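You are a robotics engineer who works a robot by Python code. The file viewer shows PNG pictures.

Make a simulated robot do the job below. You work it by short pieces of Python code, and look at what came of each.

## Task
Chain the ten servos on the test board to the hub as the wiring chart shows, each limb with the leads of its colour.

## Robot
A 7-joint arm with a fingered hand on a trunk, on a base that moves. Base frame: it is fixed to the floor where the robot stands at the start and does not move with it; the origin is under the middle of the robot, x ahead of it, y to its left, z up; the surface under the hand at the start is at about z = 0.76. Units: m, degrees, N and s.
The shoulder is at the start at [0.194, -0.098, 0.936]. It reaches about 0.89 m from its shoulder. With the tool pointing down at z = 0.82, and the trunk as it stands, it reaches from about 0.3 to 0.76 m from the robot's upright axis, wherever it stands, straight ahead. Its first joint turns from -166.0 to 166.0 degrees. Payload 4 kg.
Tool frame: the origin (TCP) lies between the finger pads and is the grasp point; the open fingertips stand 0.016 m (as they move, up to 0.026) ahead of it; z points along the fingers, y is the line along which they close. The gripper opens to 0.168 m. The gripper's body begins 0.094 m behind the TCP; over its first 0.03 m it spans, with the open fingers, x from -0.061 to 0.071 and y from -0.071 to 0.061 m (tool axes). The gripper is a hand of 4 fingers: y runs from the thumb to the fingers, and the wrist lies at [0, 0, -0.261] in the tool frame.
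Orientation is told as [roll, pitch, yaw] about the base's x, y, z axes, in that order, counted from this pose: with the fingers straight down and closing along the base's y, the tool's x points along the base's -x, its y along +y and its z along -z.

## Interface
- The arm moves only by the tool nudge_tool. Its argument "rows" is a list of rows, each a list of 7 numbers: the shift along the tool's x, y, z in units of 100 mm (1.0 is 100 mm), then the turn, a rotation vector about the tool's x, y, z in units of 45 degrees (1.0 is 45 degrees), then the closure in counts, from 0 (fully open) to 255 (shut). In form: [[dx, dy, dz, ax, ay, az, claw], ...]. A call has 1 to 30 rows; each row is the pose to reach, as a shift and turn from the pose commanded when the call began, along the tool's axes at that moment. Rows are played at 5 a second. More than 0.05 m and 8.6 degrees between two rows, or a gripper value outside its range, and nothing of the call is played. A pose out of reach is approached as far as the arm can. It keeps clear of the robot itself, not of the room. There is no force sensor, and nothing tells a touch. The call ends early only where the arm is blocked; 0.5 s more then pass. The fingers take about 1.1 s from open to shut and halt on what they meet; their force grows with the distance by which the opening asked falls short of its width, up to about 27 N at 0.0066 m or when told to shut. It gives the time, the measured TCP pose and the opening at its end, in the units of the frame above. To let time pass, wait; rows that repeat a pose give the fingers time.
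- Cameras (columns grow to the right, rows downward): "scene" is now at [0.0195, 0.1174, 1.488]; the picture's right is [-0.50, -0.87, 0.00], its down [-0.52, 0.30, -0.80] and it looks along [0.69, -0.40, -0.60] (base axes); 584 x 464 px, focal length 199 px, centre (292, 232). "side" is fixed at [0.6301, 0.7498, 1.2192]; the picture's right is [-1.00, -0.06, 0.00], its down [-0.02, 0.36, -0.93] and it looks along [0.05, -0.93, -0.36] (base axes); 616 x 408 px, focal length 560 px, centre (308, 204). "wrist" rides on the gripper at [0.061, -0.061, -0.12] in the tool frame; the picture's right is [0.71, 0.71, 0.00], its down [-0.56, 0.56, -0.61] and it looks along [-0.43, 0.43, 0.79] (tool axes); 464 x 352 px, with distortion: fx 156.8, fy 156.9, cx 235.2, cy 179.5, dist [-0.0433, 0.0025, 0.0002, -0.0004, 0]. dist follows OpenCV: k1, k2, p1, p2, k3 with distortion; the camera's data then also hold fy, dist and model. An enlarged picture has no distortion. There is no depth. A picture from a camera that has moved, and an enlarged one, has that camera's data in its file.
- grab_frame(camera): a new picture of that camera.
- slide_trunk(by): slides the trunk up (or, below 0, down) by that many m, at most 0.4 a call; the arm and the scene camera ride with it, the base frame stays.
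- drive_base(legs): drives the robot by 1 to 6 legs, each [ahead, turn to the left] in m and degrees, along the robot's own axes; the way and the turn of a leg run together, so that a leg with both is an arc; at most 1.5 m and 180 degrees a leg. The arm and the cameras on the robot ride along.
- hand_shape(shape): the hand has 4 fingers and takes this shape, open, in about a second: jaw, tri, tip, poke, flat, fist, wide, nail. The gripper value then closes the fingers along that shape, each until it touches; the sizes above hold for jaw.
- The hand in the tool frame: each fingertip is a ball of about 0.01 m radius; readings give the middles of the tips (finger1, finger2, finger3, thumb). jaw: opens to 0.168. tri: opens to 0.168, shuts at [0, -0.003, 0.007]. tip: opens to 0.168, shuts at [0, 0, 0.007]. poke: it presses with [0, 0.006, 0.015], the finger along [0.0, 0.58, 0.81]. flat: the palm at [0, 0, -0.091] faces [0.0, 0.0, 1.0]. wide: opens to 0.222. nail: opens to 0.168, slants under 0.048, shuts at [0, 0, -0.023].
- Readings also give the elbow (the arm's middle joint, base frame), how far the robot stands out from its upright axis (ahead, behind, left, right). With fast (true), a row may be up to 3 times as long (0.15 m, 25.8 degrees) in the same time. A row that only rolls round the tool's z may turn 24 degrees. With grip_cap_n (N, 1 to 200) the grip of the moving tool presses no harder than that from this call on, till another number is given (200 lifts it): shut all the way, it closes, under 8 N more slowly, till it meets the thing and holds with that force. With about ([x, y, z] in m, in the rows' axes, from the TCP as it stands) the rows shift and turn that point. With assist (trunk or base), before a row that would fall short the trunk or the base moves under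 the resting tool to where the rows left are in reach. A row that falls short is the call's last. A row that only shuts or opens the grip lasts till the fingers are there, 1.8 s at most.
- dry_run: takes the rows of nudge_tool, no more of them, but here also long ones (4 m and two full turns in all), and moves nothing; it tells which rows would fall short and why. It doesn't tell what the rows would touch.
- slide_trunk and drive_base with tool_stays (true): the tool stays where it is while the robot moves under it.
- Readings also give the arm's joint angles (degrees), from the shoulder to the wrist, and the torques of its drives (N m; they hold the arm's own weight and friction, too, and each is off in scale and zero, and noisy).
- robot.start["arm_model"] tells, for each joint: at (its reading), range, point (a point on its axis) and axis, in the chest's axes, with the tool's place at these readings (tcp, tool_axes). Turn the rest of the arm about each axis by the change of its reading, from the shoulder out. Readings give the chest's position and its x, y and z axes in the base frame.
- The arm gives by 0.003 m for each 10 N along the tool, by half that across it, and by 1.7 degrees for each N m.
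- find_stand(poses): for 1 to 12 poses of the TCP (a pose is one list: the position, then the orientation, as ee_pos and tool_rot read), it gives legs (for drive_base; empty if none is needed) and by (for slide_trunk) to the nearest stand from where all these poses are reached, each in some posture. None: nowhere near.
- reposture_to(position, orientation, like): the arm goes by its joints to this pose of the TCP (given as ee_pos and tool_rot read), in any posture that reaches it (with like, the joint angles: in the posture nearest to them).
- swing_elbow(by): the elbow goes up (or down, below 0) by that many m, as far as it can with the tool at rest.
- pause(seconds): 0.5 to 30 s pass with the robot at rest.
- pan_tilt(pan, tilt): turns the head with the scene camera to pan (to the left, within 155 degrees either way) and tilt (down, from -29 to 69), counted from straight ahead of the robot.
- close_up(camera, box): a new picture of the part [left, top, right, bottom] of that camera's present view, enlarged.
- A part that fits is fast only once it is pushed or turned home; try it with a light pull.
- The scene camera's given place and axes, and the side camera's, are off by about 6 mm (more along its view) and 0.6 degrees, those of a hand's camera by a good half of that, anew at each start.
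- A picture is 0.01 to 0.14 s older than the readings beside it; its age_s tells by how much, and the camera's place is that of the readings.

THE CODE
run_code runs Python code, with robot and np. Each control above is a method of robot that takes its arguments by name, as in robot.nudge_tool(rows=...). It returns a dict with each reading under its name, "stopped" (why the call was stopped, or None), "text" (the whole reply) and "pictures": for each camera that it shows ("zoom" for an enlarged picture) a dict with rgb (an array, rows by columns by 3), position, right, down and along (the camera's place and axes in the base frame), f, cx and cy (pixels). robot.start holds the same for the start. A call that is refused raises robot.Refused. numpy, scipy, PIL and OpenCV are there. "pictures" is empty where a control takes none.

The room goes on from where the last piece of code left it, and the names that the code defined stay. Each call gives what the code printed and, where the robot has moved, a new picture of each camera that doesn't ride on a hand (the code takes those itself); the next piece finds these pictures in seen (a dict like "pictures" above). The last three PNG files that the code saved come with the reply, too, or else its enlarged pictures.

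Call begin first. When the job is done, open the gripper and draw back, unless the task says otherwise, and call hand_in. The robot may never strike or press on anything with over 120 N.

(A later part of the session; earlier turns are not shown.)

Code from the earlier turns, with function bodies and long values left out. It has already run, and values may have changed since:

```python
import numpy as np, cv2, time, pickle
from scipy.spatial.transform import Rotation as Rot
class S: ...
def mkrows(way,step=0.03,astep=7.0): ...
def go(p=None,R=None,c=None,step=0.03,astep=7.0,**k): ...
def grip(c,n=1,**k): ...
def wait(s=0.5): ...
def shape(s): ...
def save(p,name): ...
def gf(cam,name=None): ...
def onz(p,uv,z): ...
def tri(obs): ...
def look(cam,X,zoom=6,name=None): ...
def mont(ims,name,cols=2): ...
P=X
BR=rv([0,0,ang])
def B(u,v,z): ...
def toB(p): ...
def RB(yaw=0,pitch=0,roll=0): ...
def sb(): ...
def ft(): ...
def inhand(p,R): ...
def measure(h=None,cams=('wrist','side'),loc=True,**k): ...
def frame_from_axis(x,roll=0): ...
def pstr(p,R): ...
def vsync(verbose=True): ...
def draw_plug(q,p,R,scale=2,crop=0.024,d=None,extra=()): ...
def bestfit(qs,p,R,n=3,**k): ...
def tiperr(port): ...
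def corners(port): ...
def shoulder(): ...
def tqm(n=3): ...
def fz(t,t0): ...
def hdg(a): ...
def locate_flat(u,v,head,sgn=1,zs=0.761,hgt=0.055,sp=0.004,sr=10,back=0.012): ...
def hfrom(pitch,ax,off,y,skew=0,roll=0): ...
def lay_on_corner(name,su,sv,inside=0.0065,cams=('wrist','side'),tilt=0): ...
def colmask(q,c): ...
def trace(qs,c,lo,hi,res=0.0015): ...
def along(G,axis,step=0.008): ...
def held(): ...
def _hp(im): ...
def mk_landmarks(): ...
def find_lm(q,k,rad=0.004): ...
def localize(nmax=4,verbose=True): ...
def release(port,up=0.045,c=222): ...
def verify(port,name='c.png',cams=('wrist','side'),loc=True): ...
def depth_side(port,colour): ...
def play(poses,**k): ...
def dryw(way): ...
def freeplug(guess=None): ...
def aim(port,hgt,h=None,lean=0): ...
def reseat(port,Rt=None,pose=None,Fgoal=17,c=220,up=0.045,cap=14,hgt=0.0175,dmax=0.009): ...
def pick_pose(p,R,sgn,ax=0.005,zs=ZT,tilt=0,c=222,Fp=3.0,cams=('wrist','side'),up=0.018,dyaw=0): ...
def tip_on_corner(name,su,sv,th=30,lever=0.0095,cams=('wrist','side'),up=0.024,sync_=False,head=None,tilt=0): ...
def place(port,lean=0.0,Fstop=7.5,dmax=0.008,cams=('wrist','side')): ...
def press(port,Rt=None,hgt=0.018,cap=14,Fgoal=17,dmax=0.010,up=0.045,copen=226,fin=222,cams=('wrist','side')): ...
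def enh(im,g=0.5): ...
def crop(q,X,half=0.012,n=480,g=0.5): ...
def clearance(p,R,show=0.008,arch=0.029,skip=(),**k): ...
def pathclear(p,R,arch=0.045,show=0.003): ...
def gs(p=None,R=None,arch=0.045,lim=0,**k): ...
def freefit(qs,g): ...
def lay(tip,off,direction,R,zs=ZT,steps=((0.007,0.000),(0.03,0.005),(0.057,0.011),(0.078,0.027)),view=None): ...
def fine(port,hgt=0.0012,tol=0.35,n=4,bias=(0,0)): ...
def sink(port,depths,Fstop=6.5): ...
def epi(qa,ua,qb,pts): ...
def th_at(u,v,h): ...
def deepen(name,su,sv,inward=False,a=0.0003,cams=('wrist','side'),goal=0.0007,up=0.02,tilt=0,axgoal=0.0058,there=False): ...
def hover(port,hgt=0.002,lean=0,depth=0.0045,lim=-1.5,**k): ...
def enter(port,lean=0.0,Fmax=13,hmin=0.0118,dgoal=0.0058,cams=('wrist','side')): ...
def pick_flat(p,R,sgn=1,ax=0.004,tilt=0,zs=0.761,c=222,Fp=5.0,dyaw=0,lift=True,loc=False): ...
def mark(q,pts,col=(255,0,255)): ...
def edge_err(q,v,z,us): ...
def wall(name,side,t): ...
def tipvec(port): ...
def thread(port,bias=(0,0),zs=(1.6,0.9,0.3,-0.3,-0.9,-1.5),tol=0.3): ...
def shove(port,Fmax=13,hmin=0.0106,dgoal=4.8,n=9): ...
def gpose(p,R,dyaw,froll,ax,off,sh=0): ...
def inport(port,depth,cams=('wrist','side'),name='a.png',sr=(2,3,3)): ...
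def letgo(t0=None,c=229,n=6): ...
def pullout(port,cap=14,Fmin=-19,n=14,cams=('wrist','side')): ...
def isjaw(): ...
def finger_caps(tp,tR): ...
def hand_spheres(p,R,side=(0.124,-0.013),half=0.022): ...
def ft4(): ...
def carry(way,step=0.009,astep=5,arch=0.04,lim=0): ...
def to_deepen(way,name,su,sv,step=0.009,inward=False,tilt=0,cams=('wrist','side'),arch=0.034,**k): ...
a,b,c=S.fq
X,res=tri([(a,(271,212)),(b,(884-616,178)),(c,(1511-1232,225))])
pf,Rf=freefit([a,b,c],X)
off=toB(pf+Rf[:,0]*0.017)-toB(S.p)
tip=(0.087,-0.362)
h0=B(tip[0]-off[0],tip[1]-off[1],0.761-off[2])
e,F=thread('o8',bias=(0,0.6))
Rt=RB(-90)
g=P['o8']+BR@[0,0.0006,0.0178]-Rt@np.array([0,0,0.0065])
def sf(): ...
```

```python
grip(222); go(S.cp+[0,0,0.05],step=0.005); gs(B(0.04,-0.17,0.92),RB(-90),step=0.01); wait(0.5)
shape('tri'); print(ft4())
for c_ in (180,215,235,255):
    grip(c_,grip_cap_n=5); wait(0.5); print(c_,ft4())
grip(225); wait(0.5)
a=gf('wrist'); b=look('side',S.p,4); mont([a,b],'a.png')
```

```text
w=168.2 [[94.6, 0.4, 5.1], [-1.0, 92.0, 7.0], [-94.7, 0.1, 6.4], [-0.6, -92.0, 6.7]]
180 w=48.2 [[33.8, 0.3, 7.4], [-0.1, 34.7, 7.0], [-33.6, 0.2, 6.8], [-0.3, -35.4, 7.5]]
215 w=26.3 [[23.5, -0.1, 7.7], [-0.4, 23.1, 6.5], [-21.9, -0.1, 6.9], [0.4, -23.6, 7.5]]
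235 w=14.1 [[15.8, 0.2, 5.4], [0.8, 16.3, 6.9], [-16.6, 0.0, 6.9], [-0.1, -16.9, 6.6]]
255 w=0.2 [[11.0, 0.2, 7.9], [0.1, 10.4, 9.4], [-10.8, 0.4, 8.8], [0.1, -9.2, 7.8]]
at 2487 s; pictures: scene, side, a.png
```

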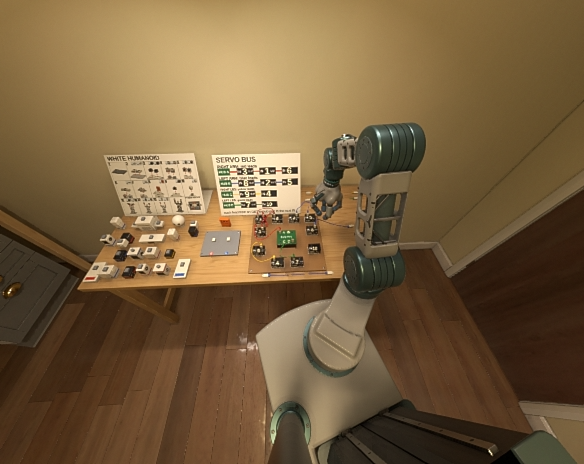

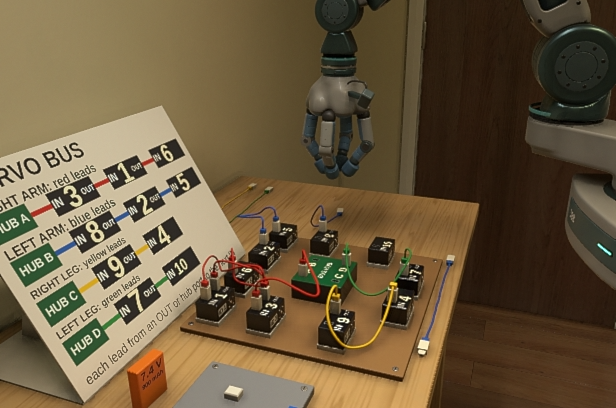

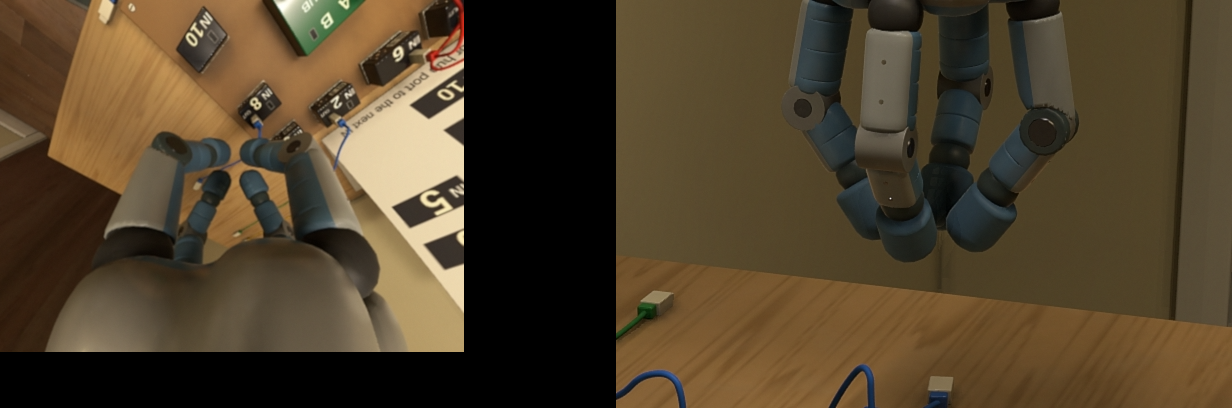

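```python
shape('jaw'); grip(212); wait(0.5)
Rt=RB(-45)
for hg in (0.0145,0.017,0.025):
    g=P['i2']+[0,0,hg]-Rt@np.array([0,0,0.0065])
    print(hg,[clearance(g,Rt,side=(r,0.007),half=r,show=0.006,arch=0.029) for r in (0.0143,0.019,0.024)])
g=P['o8']+BR@[-0.0001,0.0005,0.0173]-Rt@np.array([0,0,0.0065])
gs(g+[0,0,0.055],Rt,step=0.008); wait(0.5); vsync()
X=P['o8']+[0,0,0.025]
a=look('wrist',X,2.5); b=look('side',X,6); mont([a,b],'a.png')
```

```text
0.0145 [{'pinch+1/s2': 4.5, 'pinch-1/s2': 4.5, 'side+1/s2': 4.5, 'side-1/s2': 4.5, 'pinch-1/plug_o2': -1.2, 'side-1/plug_o2': -1.2}, {'pinch+1/s2': 4.8, 'pinch-1/s2': 4.5, 'side+1/s2': 4.5, 'side-1/s2': 4.8, 'pinch-1/plug_o2': -0.9, 'side-1/plug_o2': -0.9}, {'pinch-1/s2': 4.5, 'side+1/s2': 4.9, 'side-1/s2': 5.9, 'pinch-1/plug_o2': 1.2, 'side-1/plug_o2': 1.2}]
0.017 [{'pinch-1/plug_o2': -1.2, 'side-1/plug_o2': -1.2}, {'pinch-1/plug_o2': -0.9, 'side-1/plug_o2': -0.9}, {'pinch-1/plug_o2': 1.2, 'side-1/plug_o2': 1.2}]
0.025 [{'pinch-1/plug_o2': -0.8, 'side-1/plug_o2': -0.8}, {'pinch-1/plug_o2': -0.5, 'side-1/plug_o2': -0.5}, {'pinch-1/plug_o2': 1.5, 'side-1/plug_o2': 1.5}]
loc 10 d [ 0.2  0.5 -1.4] sig [0.27 0.26 0.17] res 14.9 tcp-cmd [-0.7   0.4  -0.05]
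at 2493 s; pictures: scene, side, a.png
```

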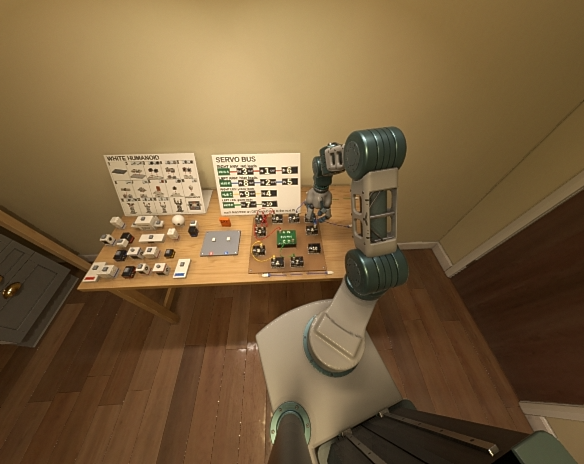

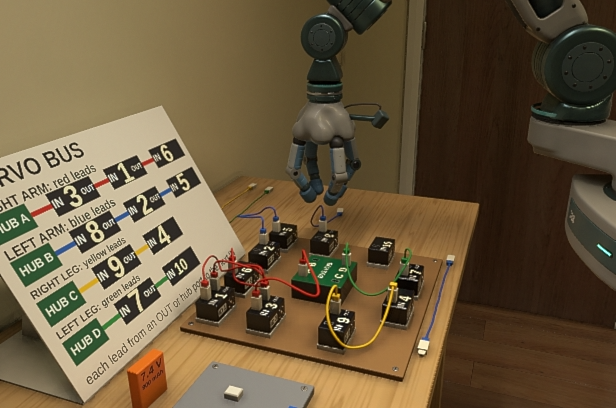

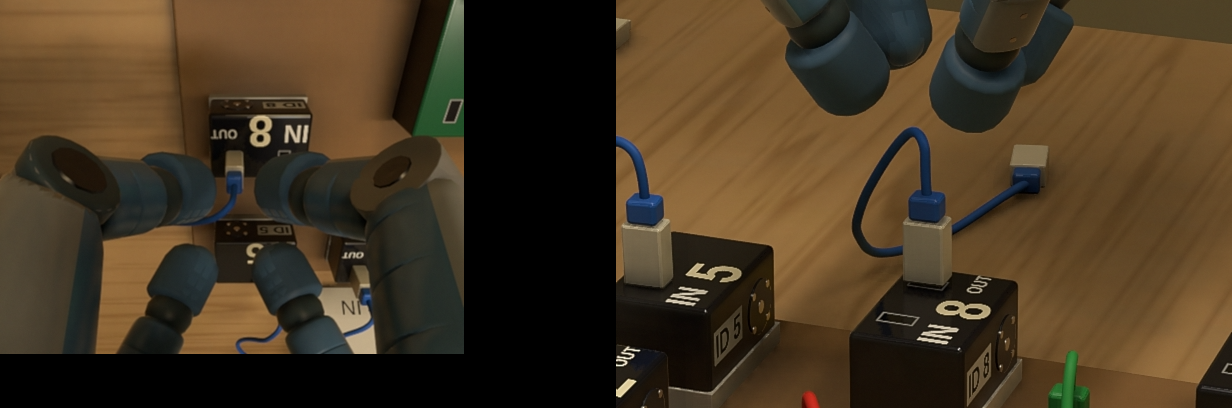

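```python
o=BR@[0.015,0,0]
go(g+o+[0,0,0.05],c=195,step=0.005); go(g+o+[0,0,0.004],step=0.004); wait(0.5); I=[look('wrist',X,2.5),look('side',X,6)]
go(g+[0,0,0.002],step=0.003); grip(215); go(g,step=0.002); wait(0.5); vsync(); I+=[look('wrist',X,2.5),look('side',X,6)]; mont(I,'b.png')
p,R=inport('o8',0.0052); print(toB(S.p+S.R@[0,0,0.0065])-toB(p)); sb(); print(ft4())
```

```text
loc 9 d [-0.2 -0.4 -0.4] sig [0.19 0.08 0.17] res 13.0 tcp-cmd [ 0.52  0.43 -0.02]
inport [0.36, 0.39]  o8: tip du -0.08 dv 1.14 dz -5.05 mm; tilt about u 1.9 v 0.4 yaw 3.6
[0.0004 0.0003 0.0054]
t 2501.6 B [ 0.0526 -0.1379  0.827 ] cmdB [ 0.0525 -0.1378  0.827 ] rotB [  0.2  -0.1 -45. ] w 0.0247 q [53.5, -47.0, 36.2, 107.6, -0.1, 36.0, -34.0]
w=24.7 [[21.8, -0.4, 7.7], [0.4, 22.5, 6.9], [-23.0, -0.2, 7.2], [0.2, -23.7, 6.7]]
at 2506 s; pictures: scene, side, b.png, a.png
```

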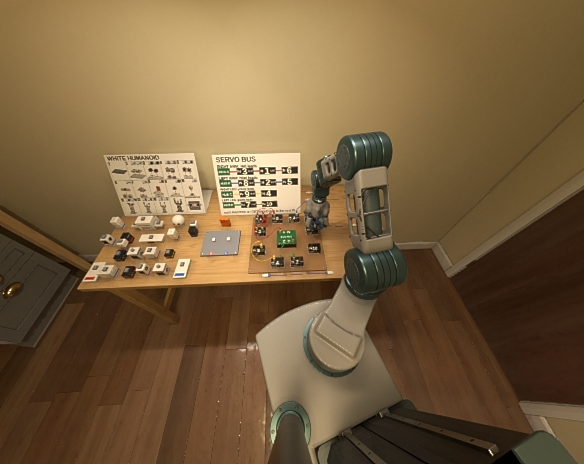

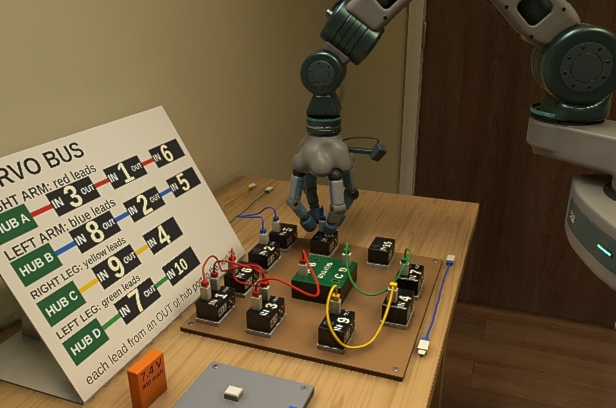

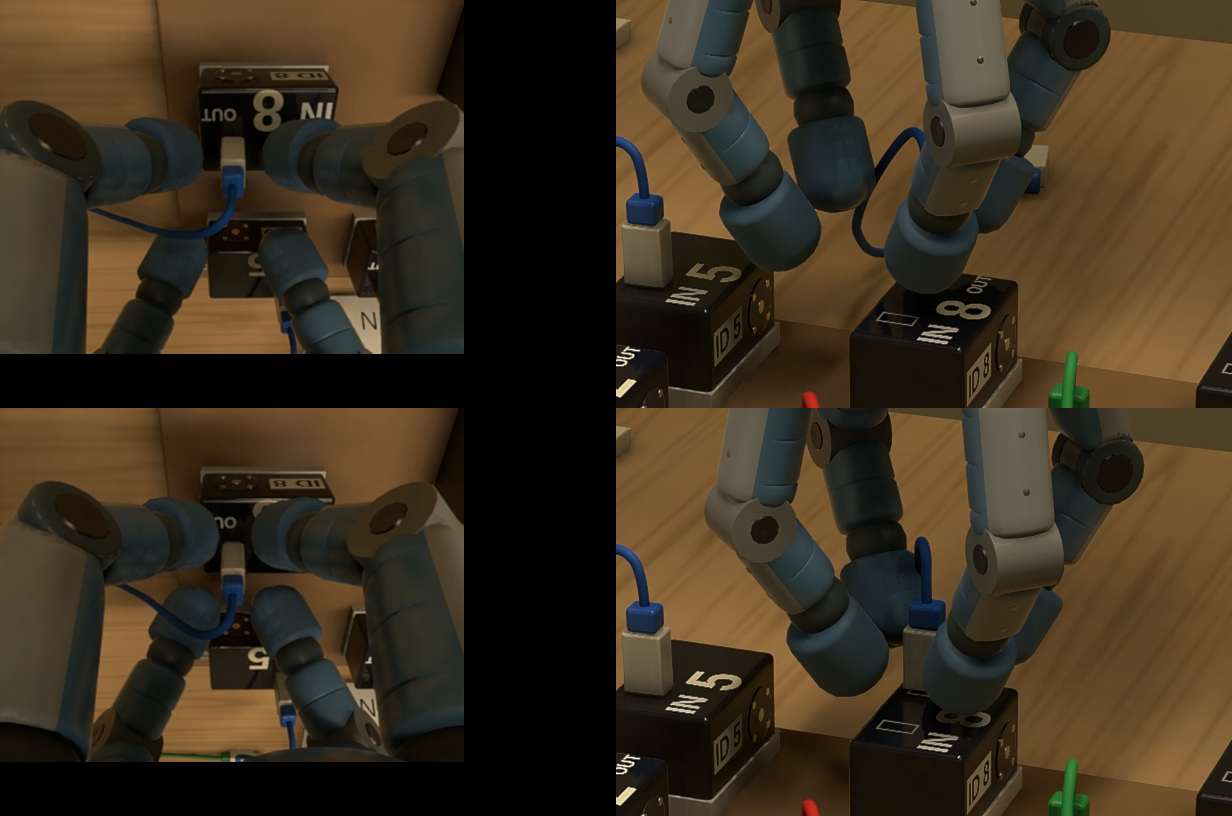

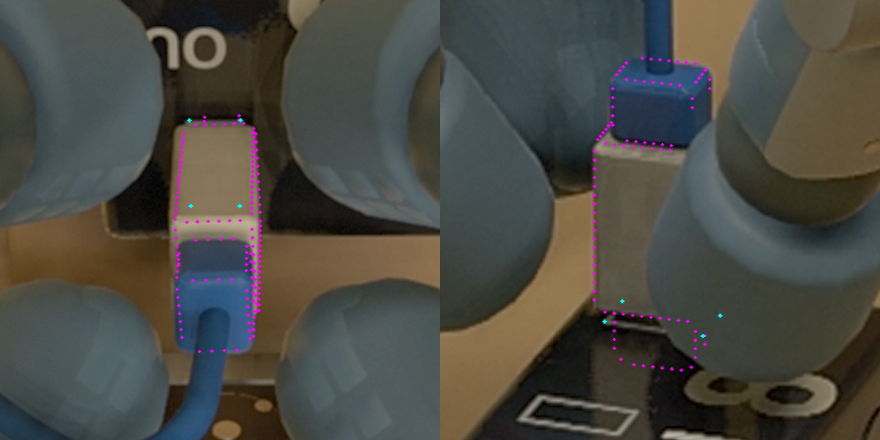

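```python
go(S.cp+BR@[-0.0003,-0.0008,0],step=0.001); wait(0.5); localize(verbose=False); rel0=(S.p-P['o8'])@BR; print('hand-port before',rel0)
pp=P['o8']+BR@[0,0.0004,0.0118]; Rp=np.c_[[0,0,-1.],BR[:,0],np.cross([0,0,-1.],BR[:,0])]; h=inhand(pp,Rp)
I=[crop(look('wrist',pp,5),pp+[0,0,0.006],0.02,440,0.7)]
t0=tqm(2); grip(228); grip(255,grip_cap_n=14); wait(1.5); print(ft4(),fz(tqm(1),t0)); localize(); print('hand-port',(S.p-P['o8'])@BR)
I+=[crop(look('wrist',pp,5),pp+[0,0,0.006],0.02,440,0.7),crop(look('side',pp,6),pp,0.02,440,0.6)]; mont(I,'a.png',3)
```

```text
hand-port before [ 0.0003 -0.0001  0.0235]
w=19.8 [[15.0, 0.0, 5.2], [-0.3, 14.2, 3.5], [-14.7, -0.3, 4.1], [0.1, -16.4, 5.6]] -0.0
loc 8 d [ 0.7 -1.  -0.9] sig [0.2  0.11 0.21] res 13.4 tcp-cmd [ 0.27 -0.07 -0.22]
hand-port [0.0004 0.0001 0.0236]
at 2517 s; pictures: scene, side, a.png
```

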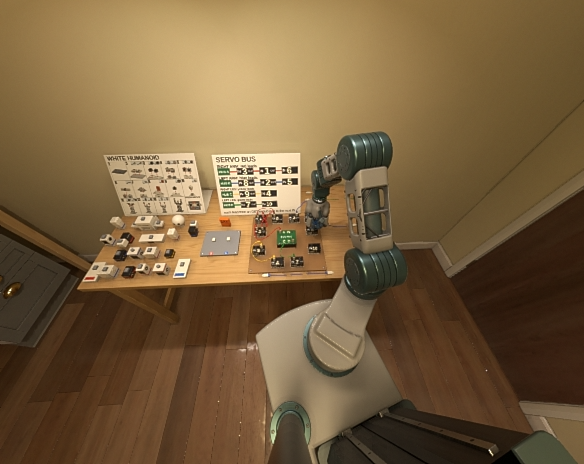

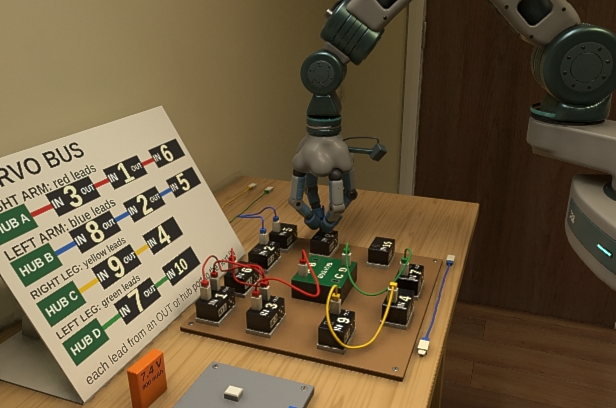

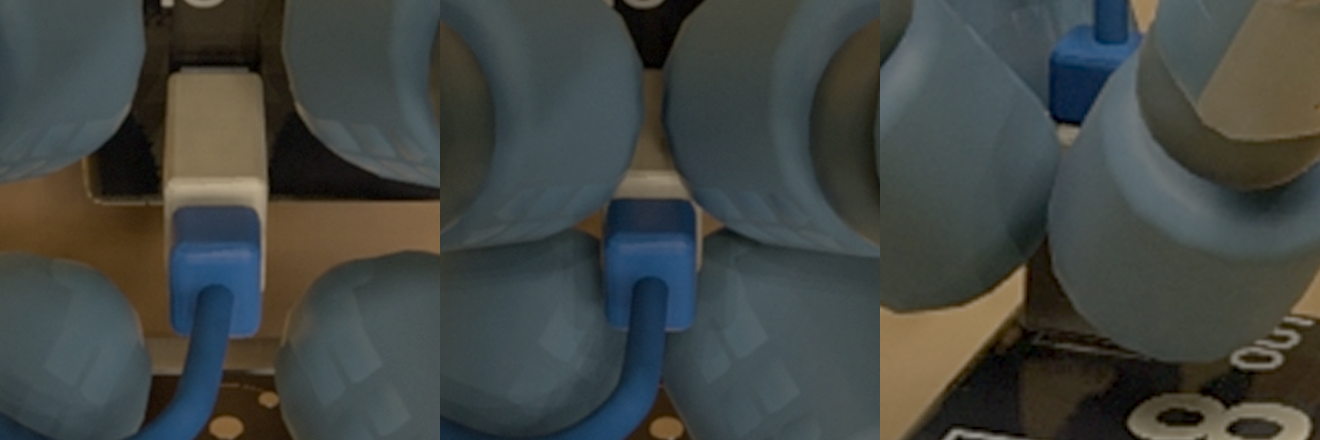

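```python
g=S.cp.copy(); log=[]; z0=S.p[2]
for i in range(1,12):
    go(g+[0,0,0.001*i],step=0.001); F=fz(tqm(1),t0); log.append((F,round(float(S.p[2]-z0)*1e3,1)))
    if F<-19 or (i>=9 and F>-1.5): break
print('pull',log,ft4()); wait(0.5); vsync(); print('hand-port',(S.p-P['o8'])@BR)
measure(h,loc=False,cams=('wrist','side'),extra=corners('o8'),sp=(0.001,0.0006,0.0006),sr=(3,2,2)); tiperr('o8')
pp=S.pl[0]; S.Iw=[crop(look('wrist',pp,5),S.p,0.02,440,0.7)]; mont(S.ims+S.Iw,'a.png',3)
```

```text
pull [(-2.7, 0.9), (-5.9, 1.1), (-7.2, 1.0), (-8.4, 1.5), (2.1, 6.3), (0.3, 6.6), (0.4, 7.3), (0.3, 9.2), (-0.0, 10.6)] w=18.4 [[15.0, 0.0, 5.2], [-0.1, 14.6, 5.1], [-14.4, -0.2, 5.4], [0.3, -15.1, 4.9]]
loc 10 d [-0.8 -0.8 -1.1] sig [0.18 0.09 0.13] res 11.8 tcp-cmd [ 0.78 -0.16  0.13]
hand-port [ 0.0009 -0.      0.0329]
{'pitch': 88.4, 'ax': 0.006, 'off': 0.0003, 'y': -0.0009} skew -0.3 roll -43.9 [0.35, 0.25] [(1.3, 2.1, -4.9), (1.2, 2.1, -4.9)]
  o8: tip du -0.36 dv 0.05 dz 3.44 mm; tilt about u 1.0 v 1.0 yaw 1.0
at 2527 s; pictures: scene, side, a.png
```

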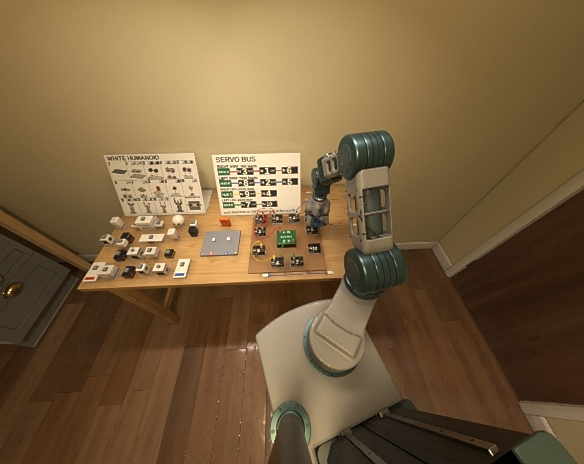

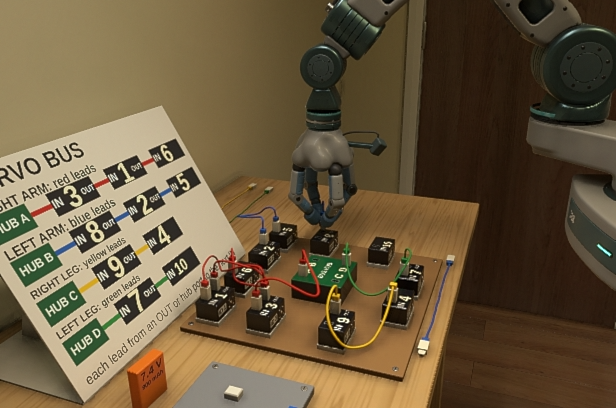

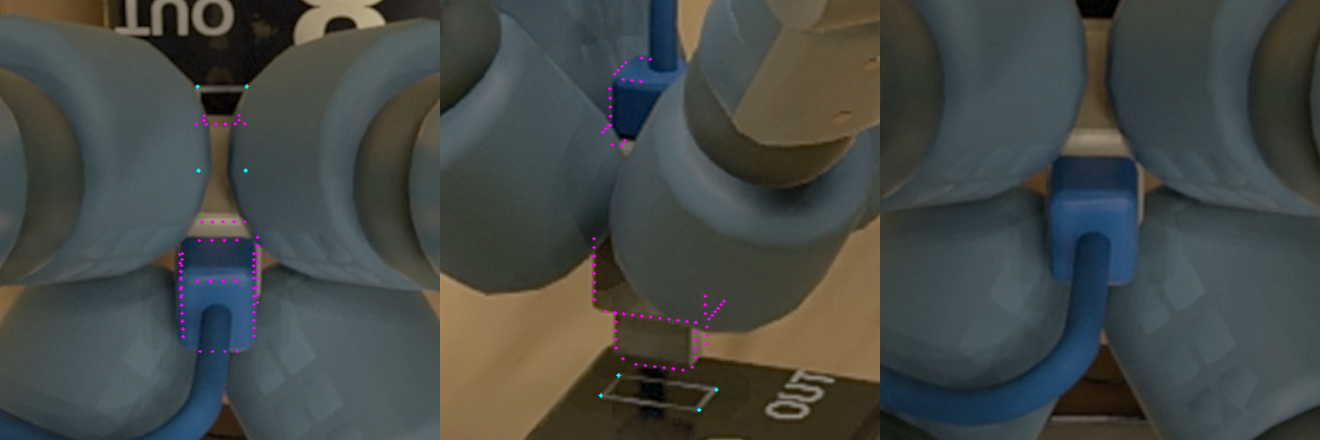

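```python
S.h=h   # the pose known from the holder
carry([(B(0.052,-0.135,0.85),Rt),(B(0.085,-0.06,0.866),Rt),(B(0.115,-0.028,0.868),Rt),(B(0.132,-0.0275,0.868),Rt)],step=0.005,arch=0.03); wait(0.5); vsync()
pt=P['i2']+BR@[0.0006,0.0001,0.0329]
go(pt+[0,0,0.012],step=0.003); wait(0.5); vsync(False); go(pt,step=0.002); wait(0.5); vsync(); print(ft4(),(S.p-P['i2'])@BR)
measure(h,loc=False,cams=('wrist','side'),extra=corners('i2'),sp=(0.0006,0.0006,0.0006),sr=(3,1.5,1.5)); tiperr('i2')
mont(S.ims+[crop(look('wrist',S.pl[0],5),S.p,0.02,440,0.7)],'a.png',3)
a=look('wrist',S.p,2); b=look('side',B(0.11,-0.1,0.81),4.5); mont([a,b],'b.png')
```

```text
loc 14 d [ 0.4 -0.1  0.8] sig [0.22 0.22 0.09] res 14.8 tcp-cmd [0.62 0.35 0.49]
loc 10 d [ 0.6  1.  -0.2] sig [0.2  0.19 0.12] res 19.2 tcp-cmd [-0.42 -0.1   0.42]
w=18.4 [[15.0, 0.0, 5.2], [-0.1, 14.6, 5.1], [-14.4, -0.2, 5.4], [0.3, -15.1, 4.9]] [0.0002 0.     0.0333]
{'pitch': 89.3, 'ax': 0.0063, 'off': 0.0002, 'y': -0.0009} skew 0.7 roll -44.4 [0.38, 0.28] [(0.0, 0.0, -0.0), (0.0, 0.0, -0.0)]
  i2: tip du -0.68 dv 0.03 dz 3.51 mm; tilt about u 1.1 v -0.3 yaw 0.5
at 2539 s; pictures: scene, side, a.png, b.png
```

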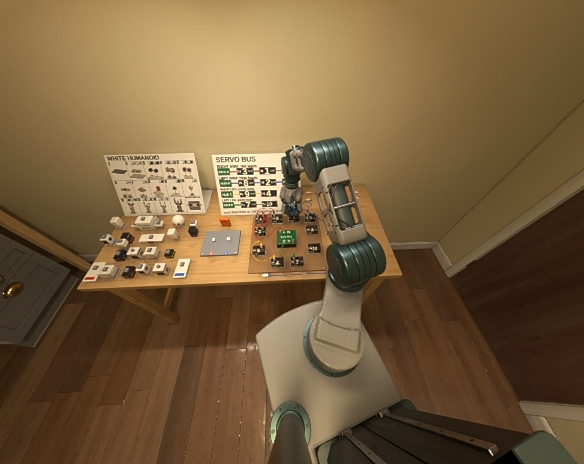

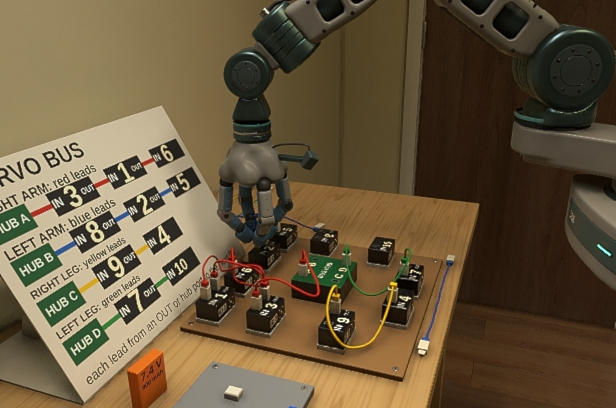

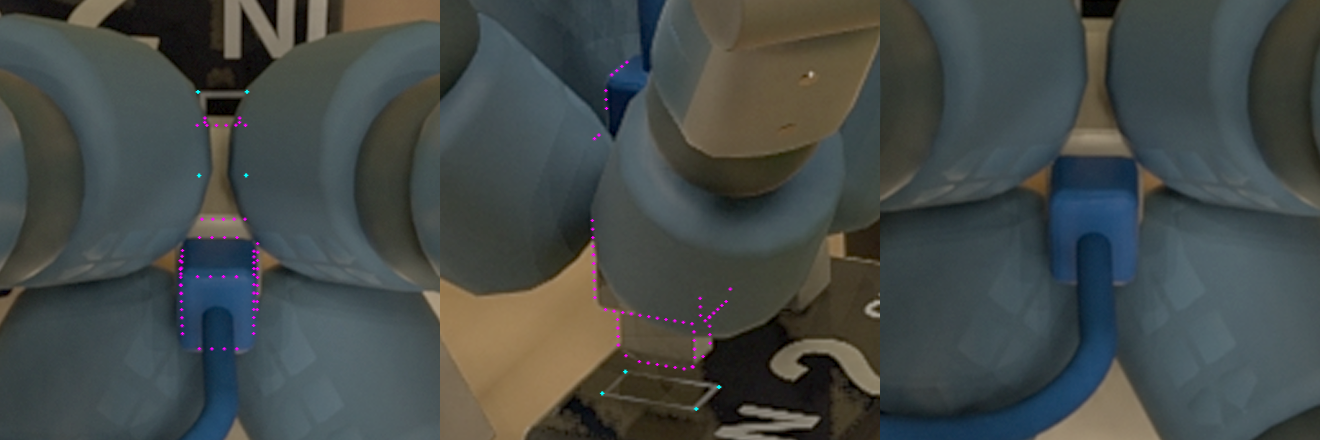

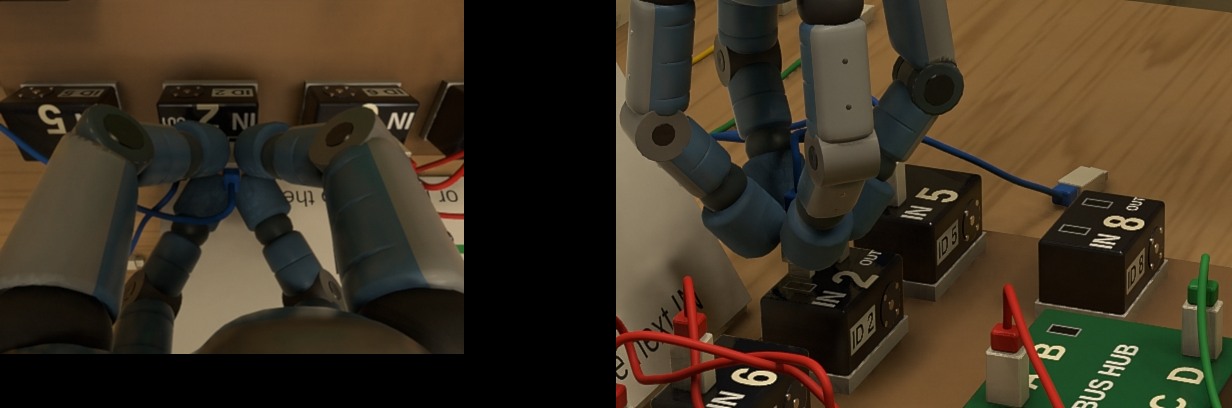

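```python
hm=S.h; w=Rot.from_matrix(hm[1]@h[1].T).as_rotvec(); hj=(hm[0]-hm[1][:,0]*0.0004,Rot.from_rotvec(w*0.5).as_matrix()@h[1]); S.h=hj
e,F=thread('i2',bias=(0,0.1)); print(e,F,(S.p-P['i2'])@BR); sb()
```

```text
thread [(-0.3, -0.2, 2.0, -0.1), (-0.3, 0.2, 1.0, 0.6), (-0.1, 0.4, 0.3, 1.0), (-0.1, 0.5, -0.1, 2.8), (-0.2, 0.3, -0.7, 3.3), (-0.2, 0.4, -1.2, 5.1)]
{'pitch': 88.6, 'ax': 0.006, 'off': 0.0003, 'y': -0.0009} skew 1.4 roll -45.4 [0.38, 0.21] [(0.0, 0.1, -0.0)]
  i2: tip du -0.17 dv 1.03 dz -1.25 mm; tilt about u 1.6 v -0.7 yaw -1.0
[-0.1738  1.0263 -1.2504] 5.1 [0.0006 0.0007 0.0282]
t 2549.4 B [ 0.1328 -0.0278  0.8314] cmdB [ 0.133  -0.0294  0.83  ] rotB [  0.2  -0.7 -45.6] w 0.018 q [36.7, -37.6, 47.5, 84.9, 0.8, 47.1, -26.7]
at 2550 s; pictures: scene, side, a.png
```

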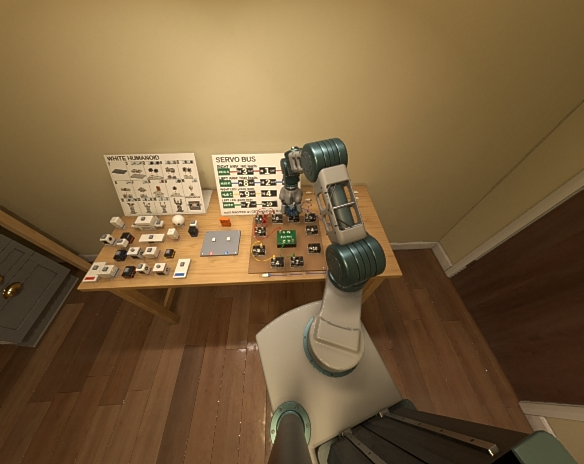

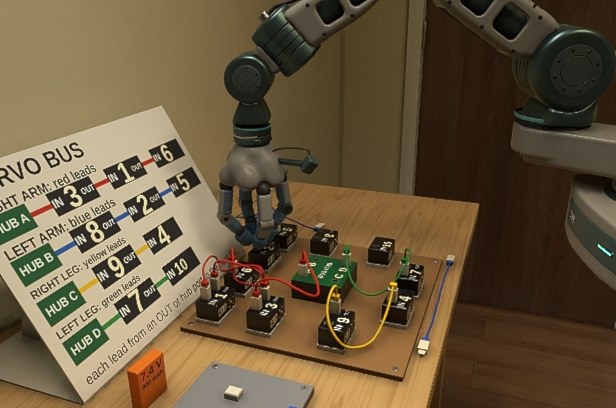

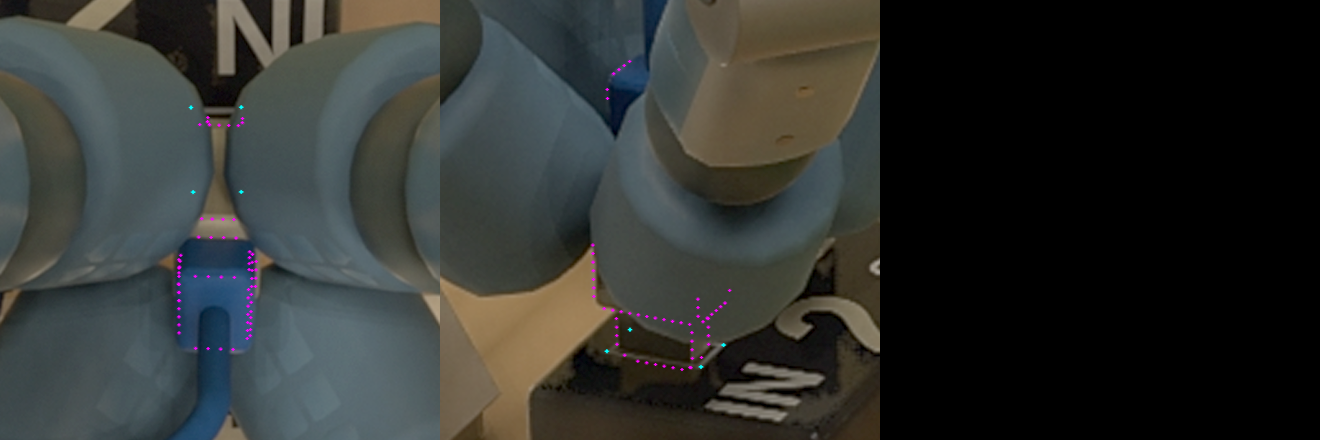

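```python
src='''
def drive(port,zmin,Fgoal=17,n=14,shift=(0,0)):
    p0=S.cp+BR@[shift[0],shift[1],0]; log=[]
    for i in range(1,n+1):
        go(p0-[0,0,0.001*i],step=0.001); F=fz(tqm(1),S.t0); localize(verbose=False); r=(S.p-P[port])@BR*1e3; log.append((F,r.round(1).tolist()))
        if F>Fgoal or r[2]<zmin: break
    print(log,ft4())
'''
open('lib45.py','a').write(src); exec(src)
drive('i2',20.0,shift=(0,0.0005))
b=look('side',P['i2']+[0,0,0.01],6); save(enh(b['rgb'],0.6),'b.png')
```

```text
[(6.2, [0.6, 0.8, 28.0]), (6.0, [0.5, 1.0, 27.0]), (8.2, [0.4, 0.7, 26.8]), (9.4, [0.4, 0.9, 26.2]), (10.3, [0.4, 1.0, 25.8]), (8.0, [0.5, 0.6, 23.1]), (8.7, [0.6, 0.8, 22.1]), (8.3, [0.6, 0.7, 22.1]), (10.7, [0.7, 0.7, 21.9]), (13.1, [0.8, 0.7, 21.7]), (15.8, [0.9, 0.4, 21.5]), (15.7, [0.9, 0.4, 21.5]), (18.1, [1.0, 0.4, 21.3])] w=18.6 [[15.0, 0.5, 4.6], [0.3, 12.9, 4.0], [-14.4, -0.2, 5.4], [0.6, -14.9, 4.9]]
at 2562 s; pictures: scene, side, b.png
```

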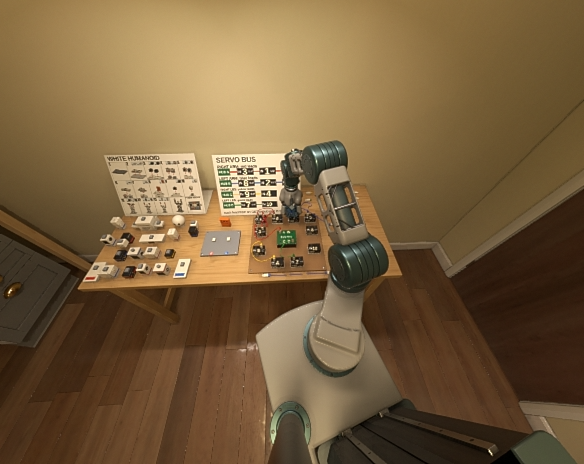

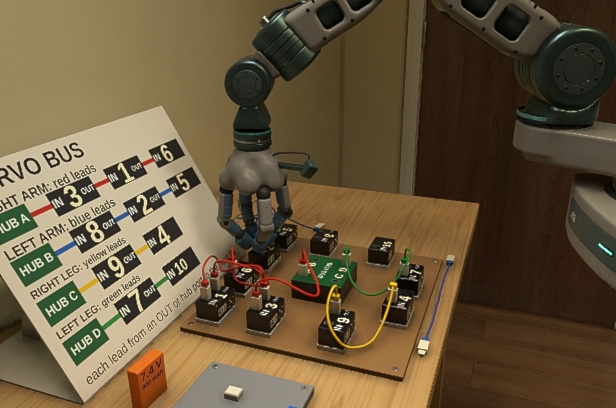

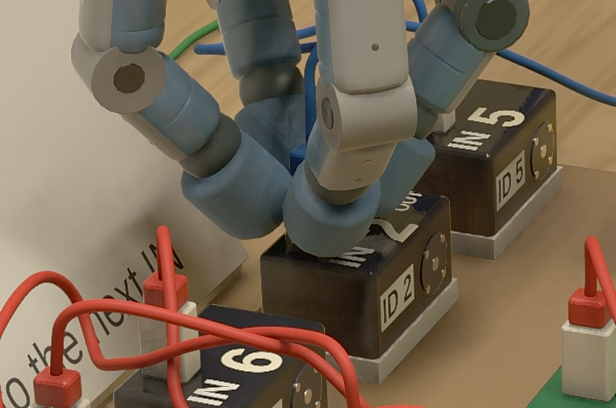

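```python
go(S.cp+[0,0,0.003],step=0.001); letgo(c=206); S.used.add('i2')
go(S.cp+[0,0,0.06],step=0.004); wait(0.5); print(verify('i2',name=None)); I=S.ims
print(verify('o2',name=None,loc=False)); mont(I+S.ims,'a.png',4)
a=gf('wrist'); b=look('side',B(0.11,-0.12,0.8),4.5); mont([a,b],'b.png')
```

```text
ease [11.0, 8.8, 6.0, 3.7, 1.3]
w=33.6 f2=[ 0.1 25.8  6.5] th=[ -0.2 -25.7   5.7] side=[24.9  6.3] z=0.8258 tq=[-22.72, -4.39]
verify [0.34, 0.39]  i2: tip du -0.06 dv -0.27 dz -6.98 mm; tilt about u -1.5 v 0.0 yaw -3.7
True
verify [0.16, 0.34]  o2: tip du -0.54 dv 1.07 dz -6.92 mm; tilt about u 2.9 v 1.6 yaw -2.4
True
at 2573 s; pictures: scene, side, a.png, b.png
```

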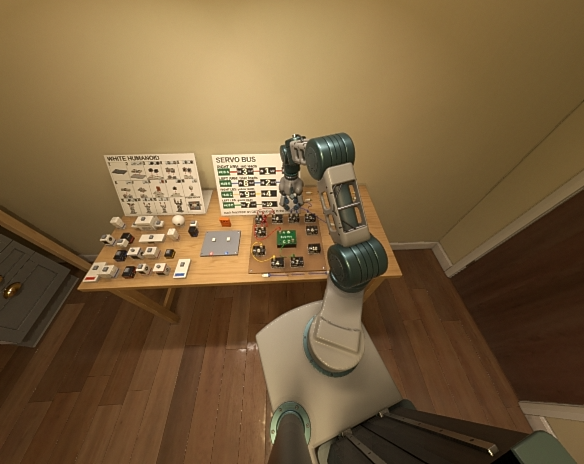

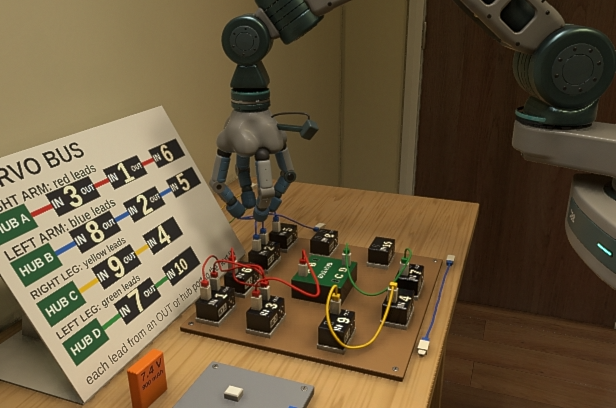

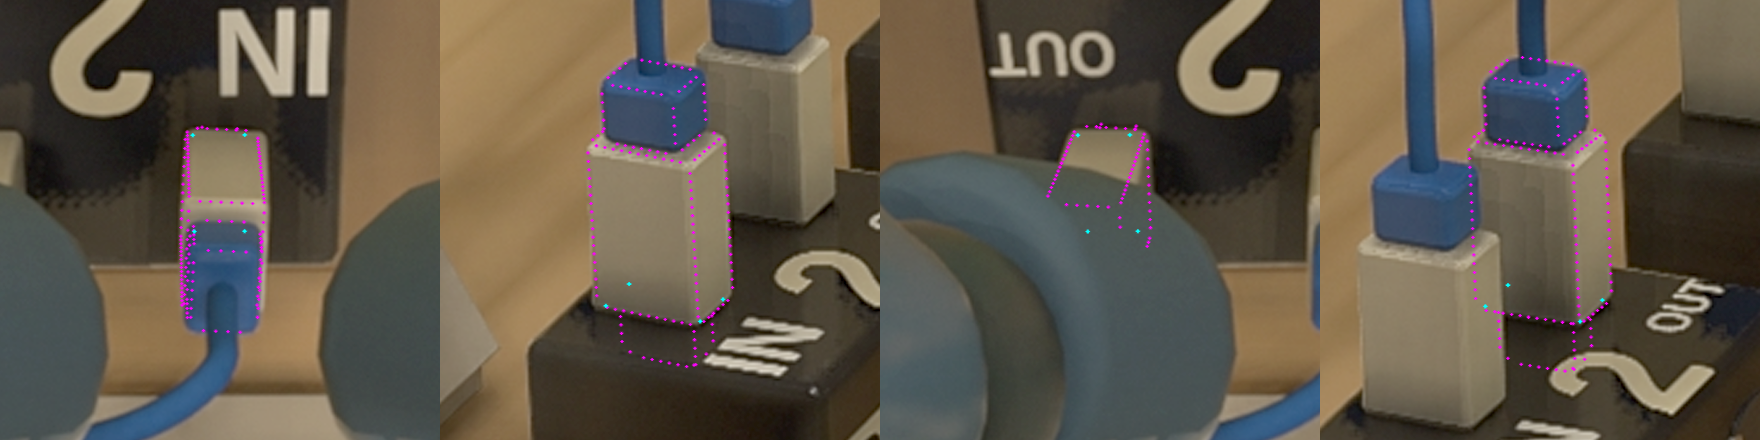

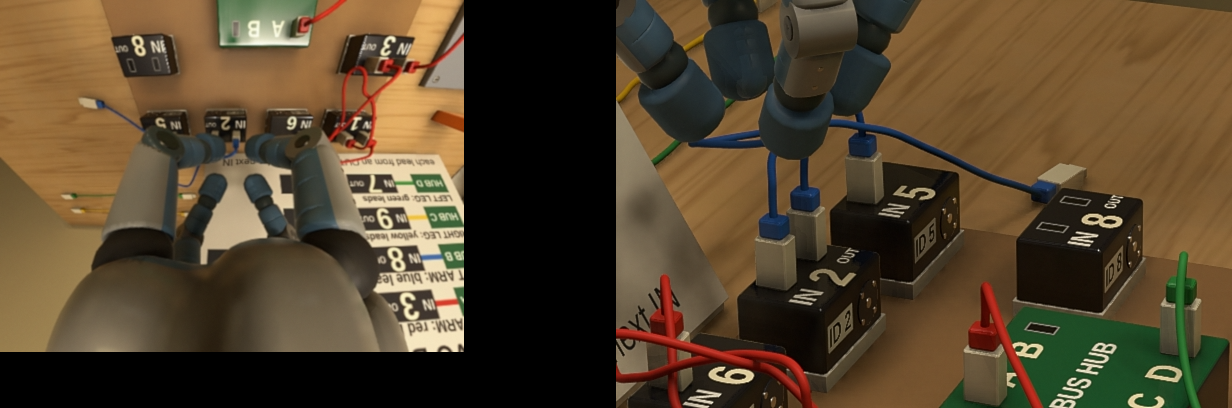

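```python
X,res=tri([(a,(88,103)),(b,(1063-616,179))]); print(toB(X),res)
go(S.cp+[0,0,0.03],step=0.008); go(B(0.08,-0.2,0.92),RB(-90),step=0.012); shape('tip'); grip(212); wait(0.5); vsync()
a=gf('wrist'); b=look('side',B(0.11,-0.12,0.8),4.5); c=look('scene',B(0.1,-0.15,0.8),6); mont([a,b,c],'b.png',3)
u,v,_=toB(onz(b,(1063-616,179),0.767)); print(u,v)
p,R=locate_flat(u,v,-112,-1,0.761,0.095,sp=0.005,sr=14); sb()
```

```text
[ 0.0953 -0.2451  0.7627] [0.000350469766662389, 0.00035046976666255154]
loc 9 d [-0.4 -1.1  0.7] sig [0.28 0.3  0.28] res 6.2 tcp-cmd [ 1.23 -0.46 -0.21]
0.09166811924426374 -0.23602420662393367
found B [ 0.0934 -0.2393  0.765 ] heading -101.7 down -0.1 roll 0.2 wide [ 0.979 -0.203  0.003] [0.47] [(0.0, 0.0, -0.0), (0.0, 0.0, -0.0)]
t 2586.0 B [ 0.0954 -0.2467  0.8555] cmdB [ 0.0963 -0.247   0.856 ] rotB [  -0.2    0.2 -112.1] w 0.0283 q [51.0, -27.8, 37.8, 97.1, -0.2, 45.2, 16.3]
at 2586 s; pictures: scene, side, b.png, a.png
```

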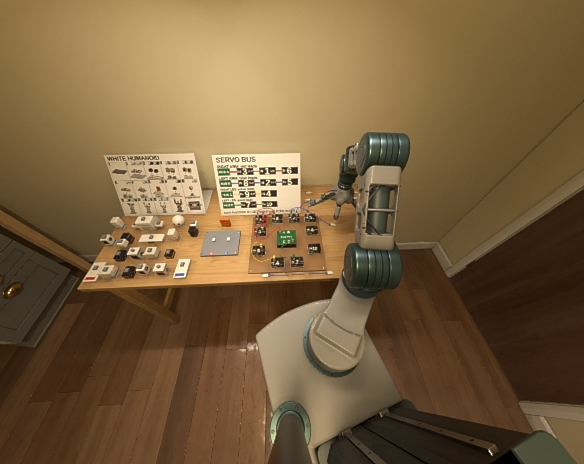

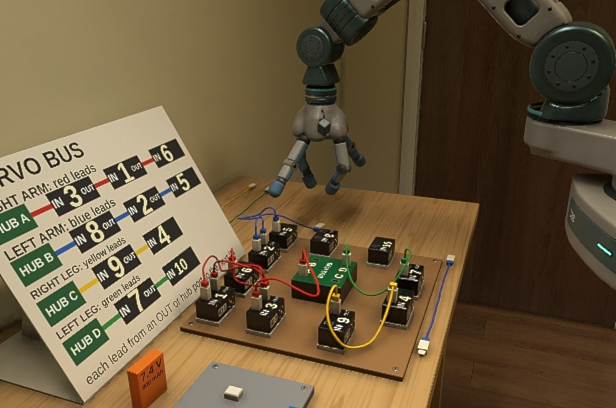

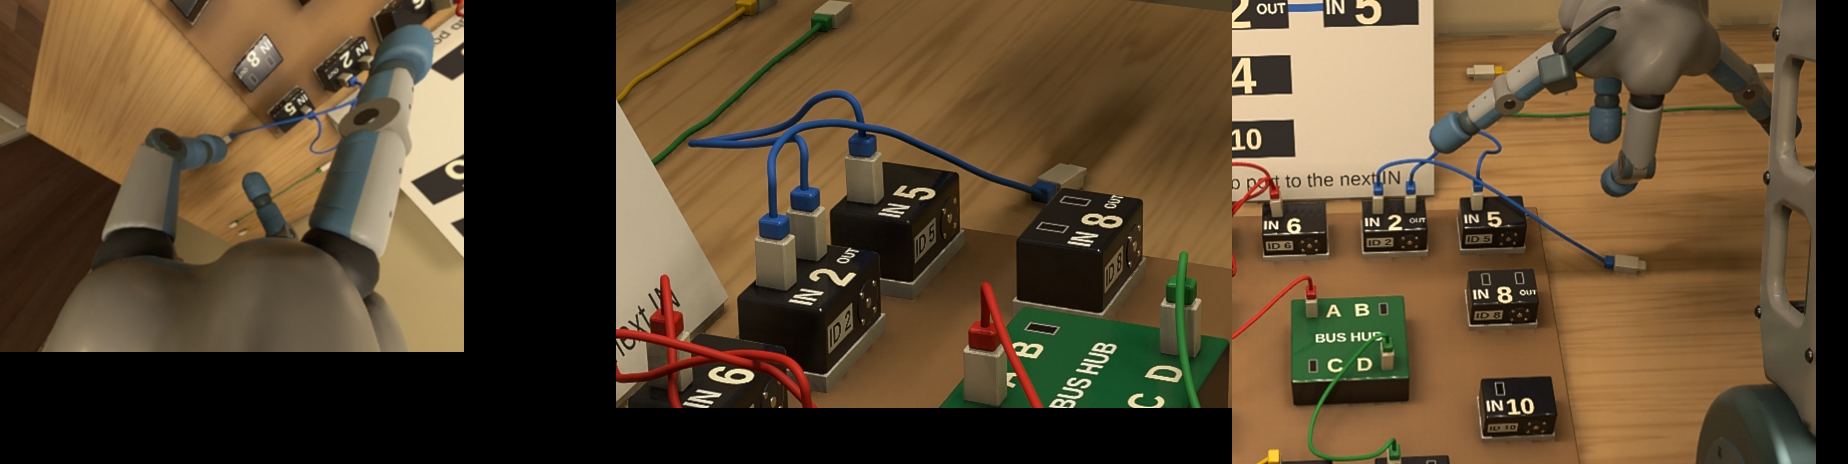

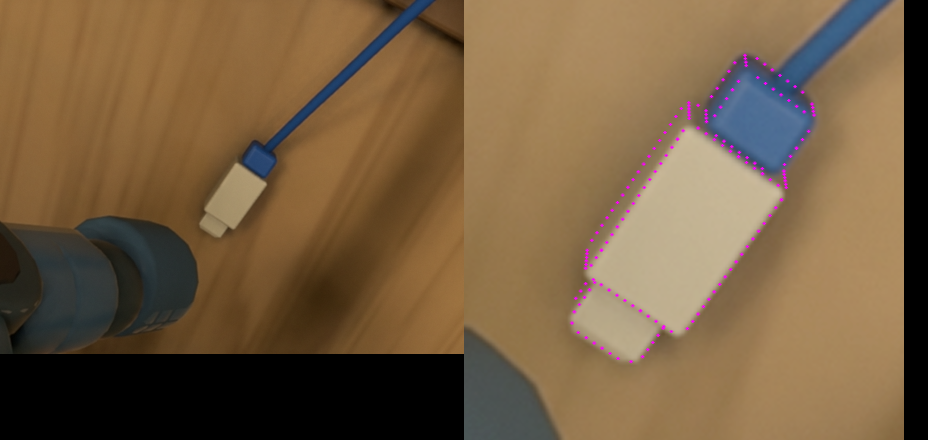

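```python
Rt=RB(-90); r0=p-R[:,0]*0.008; u,v,_=toB(r0); zt=0.761+0.0097+0.0065+0.0006
g0=B(u-0.005,v,zt); g1=B(u-0.012,v,zt)
print(toB(g0),clearance(g0,Rt,half=0.023,show=0.006),clearance(g1,Rt,half=0.023,show=0.006))
gs(np.r_[g0[:2],0.84],Rt,c=215,step=0.006); wait(0.5); vsync(); gs(g0+[0,0,0.012],step=0.005,lim=-1); wait(0.5); vsync(); go(g0,step=0.003); wait(0.5)
q=look('wrist',p,4); go(g1,step=0.0015); wait(0.5); go(g1+BR@[0.006,0,0.012],step=0.003); wait(0.5); vsync()
q2=look('wrist',p,4); q2['caps']=finger_caps(S.p,S.R); q2['blue']=True
p,R,sc=bestfit([q2],p+BR@[-0.002,0,0],frame_from_axis(hdg(-92)),n=3,sp=(0.003,0.003,0.0001),sr=(0.5,0.5,9)); print(pstr(p,R),sc); mont([q,q2,draw_plug(q2,p,R)],'a.png',3)
```

```text
[ 0.09   -0.2314  0.7778] {'side+1/s5': 4.2, 'pinch+1/table': 0.3, 'pinch-1/table': 0.3} {'pinch+1/table': 0.3, 'pinch-1/table': 0.3}
loc 5 d [-1.1 -1.3 -0.7] sig [0.26 0.18 0.32] res 4.5 tcp-cmd [-1.56 -0.63 -1.34]
loc 1 d [ 0.2 -0.1  0. ] sig [0.28 0.25 0.84] res 0.0 tcp-cmd [-0.36 -0.31 -0.76]
loc 1 d [-0.2 -0.7 -0.2] sig [0.29 0.26 0.87] res 0.0 tcp-cmd [ 0.37 -0.22  1.51]
B [ 0.0901 -0.2366  0.765 ] heading -92.1 down -0.4 roll -0.0 wide [ 0.999 -0.036 -0.   ] [0.44]
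at 2596 s; pictures: scene, side, a.png
```

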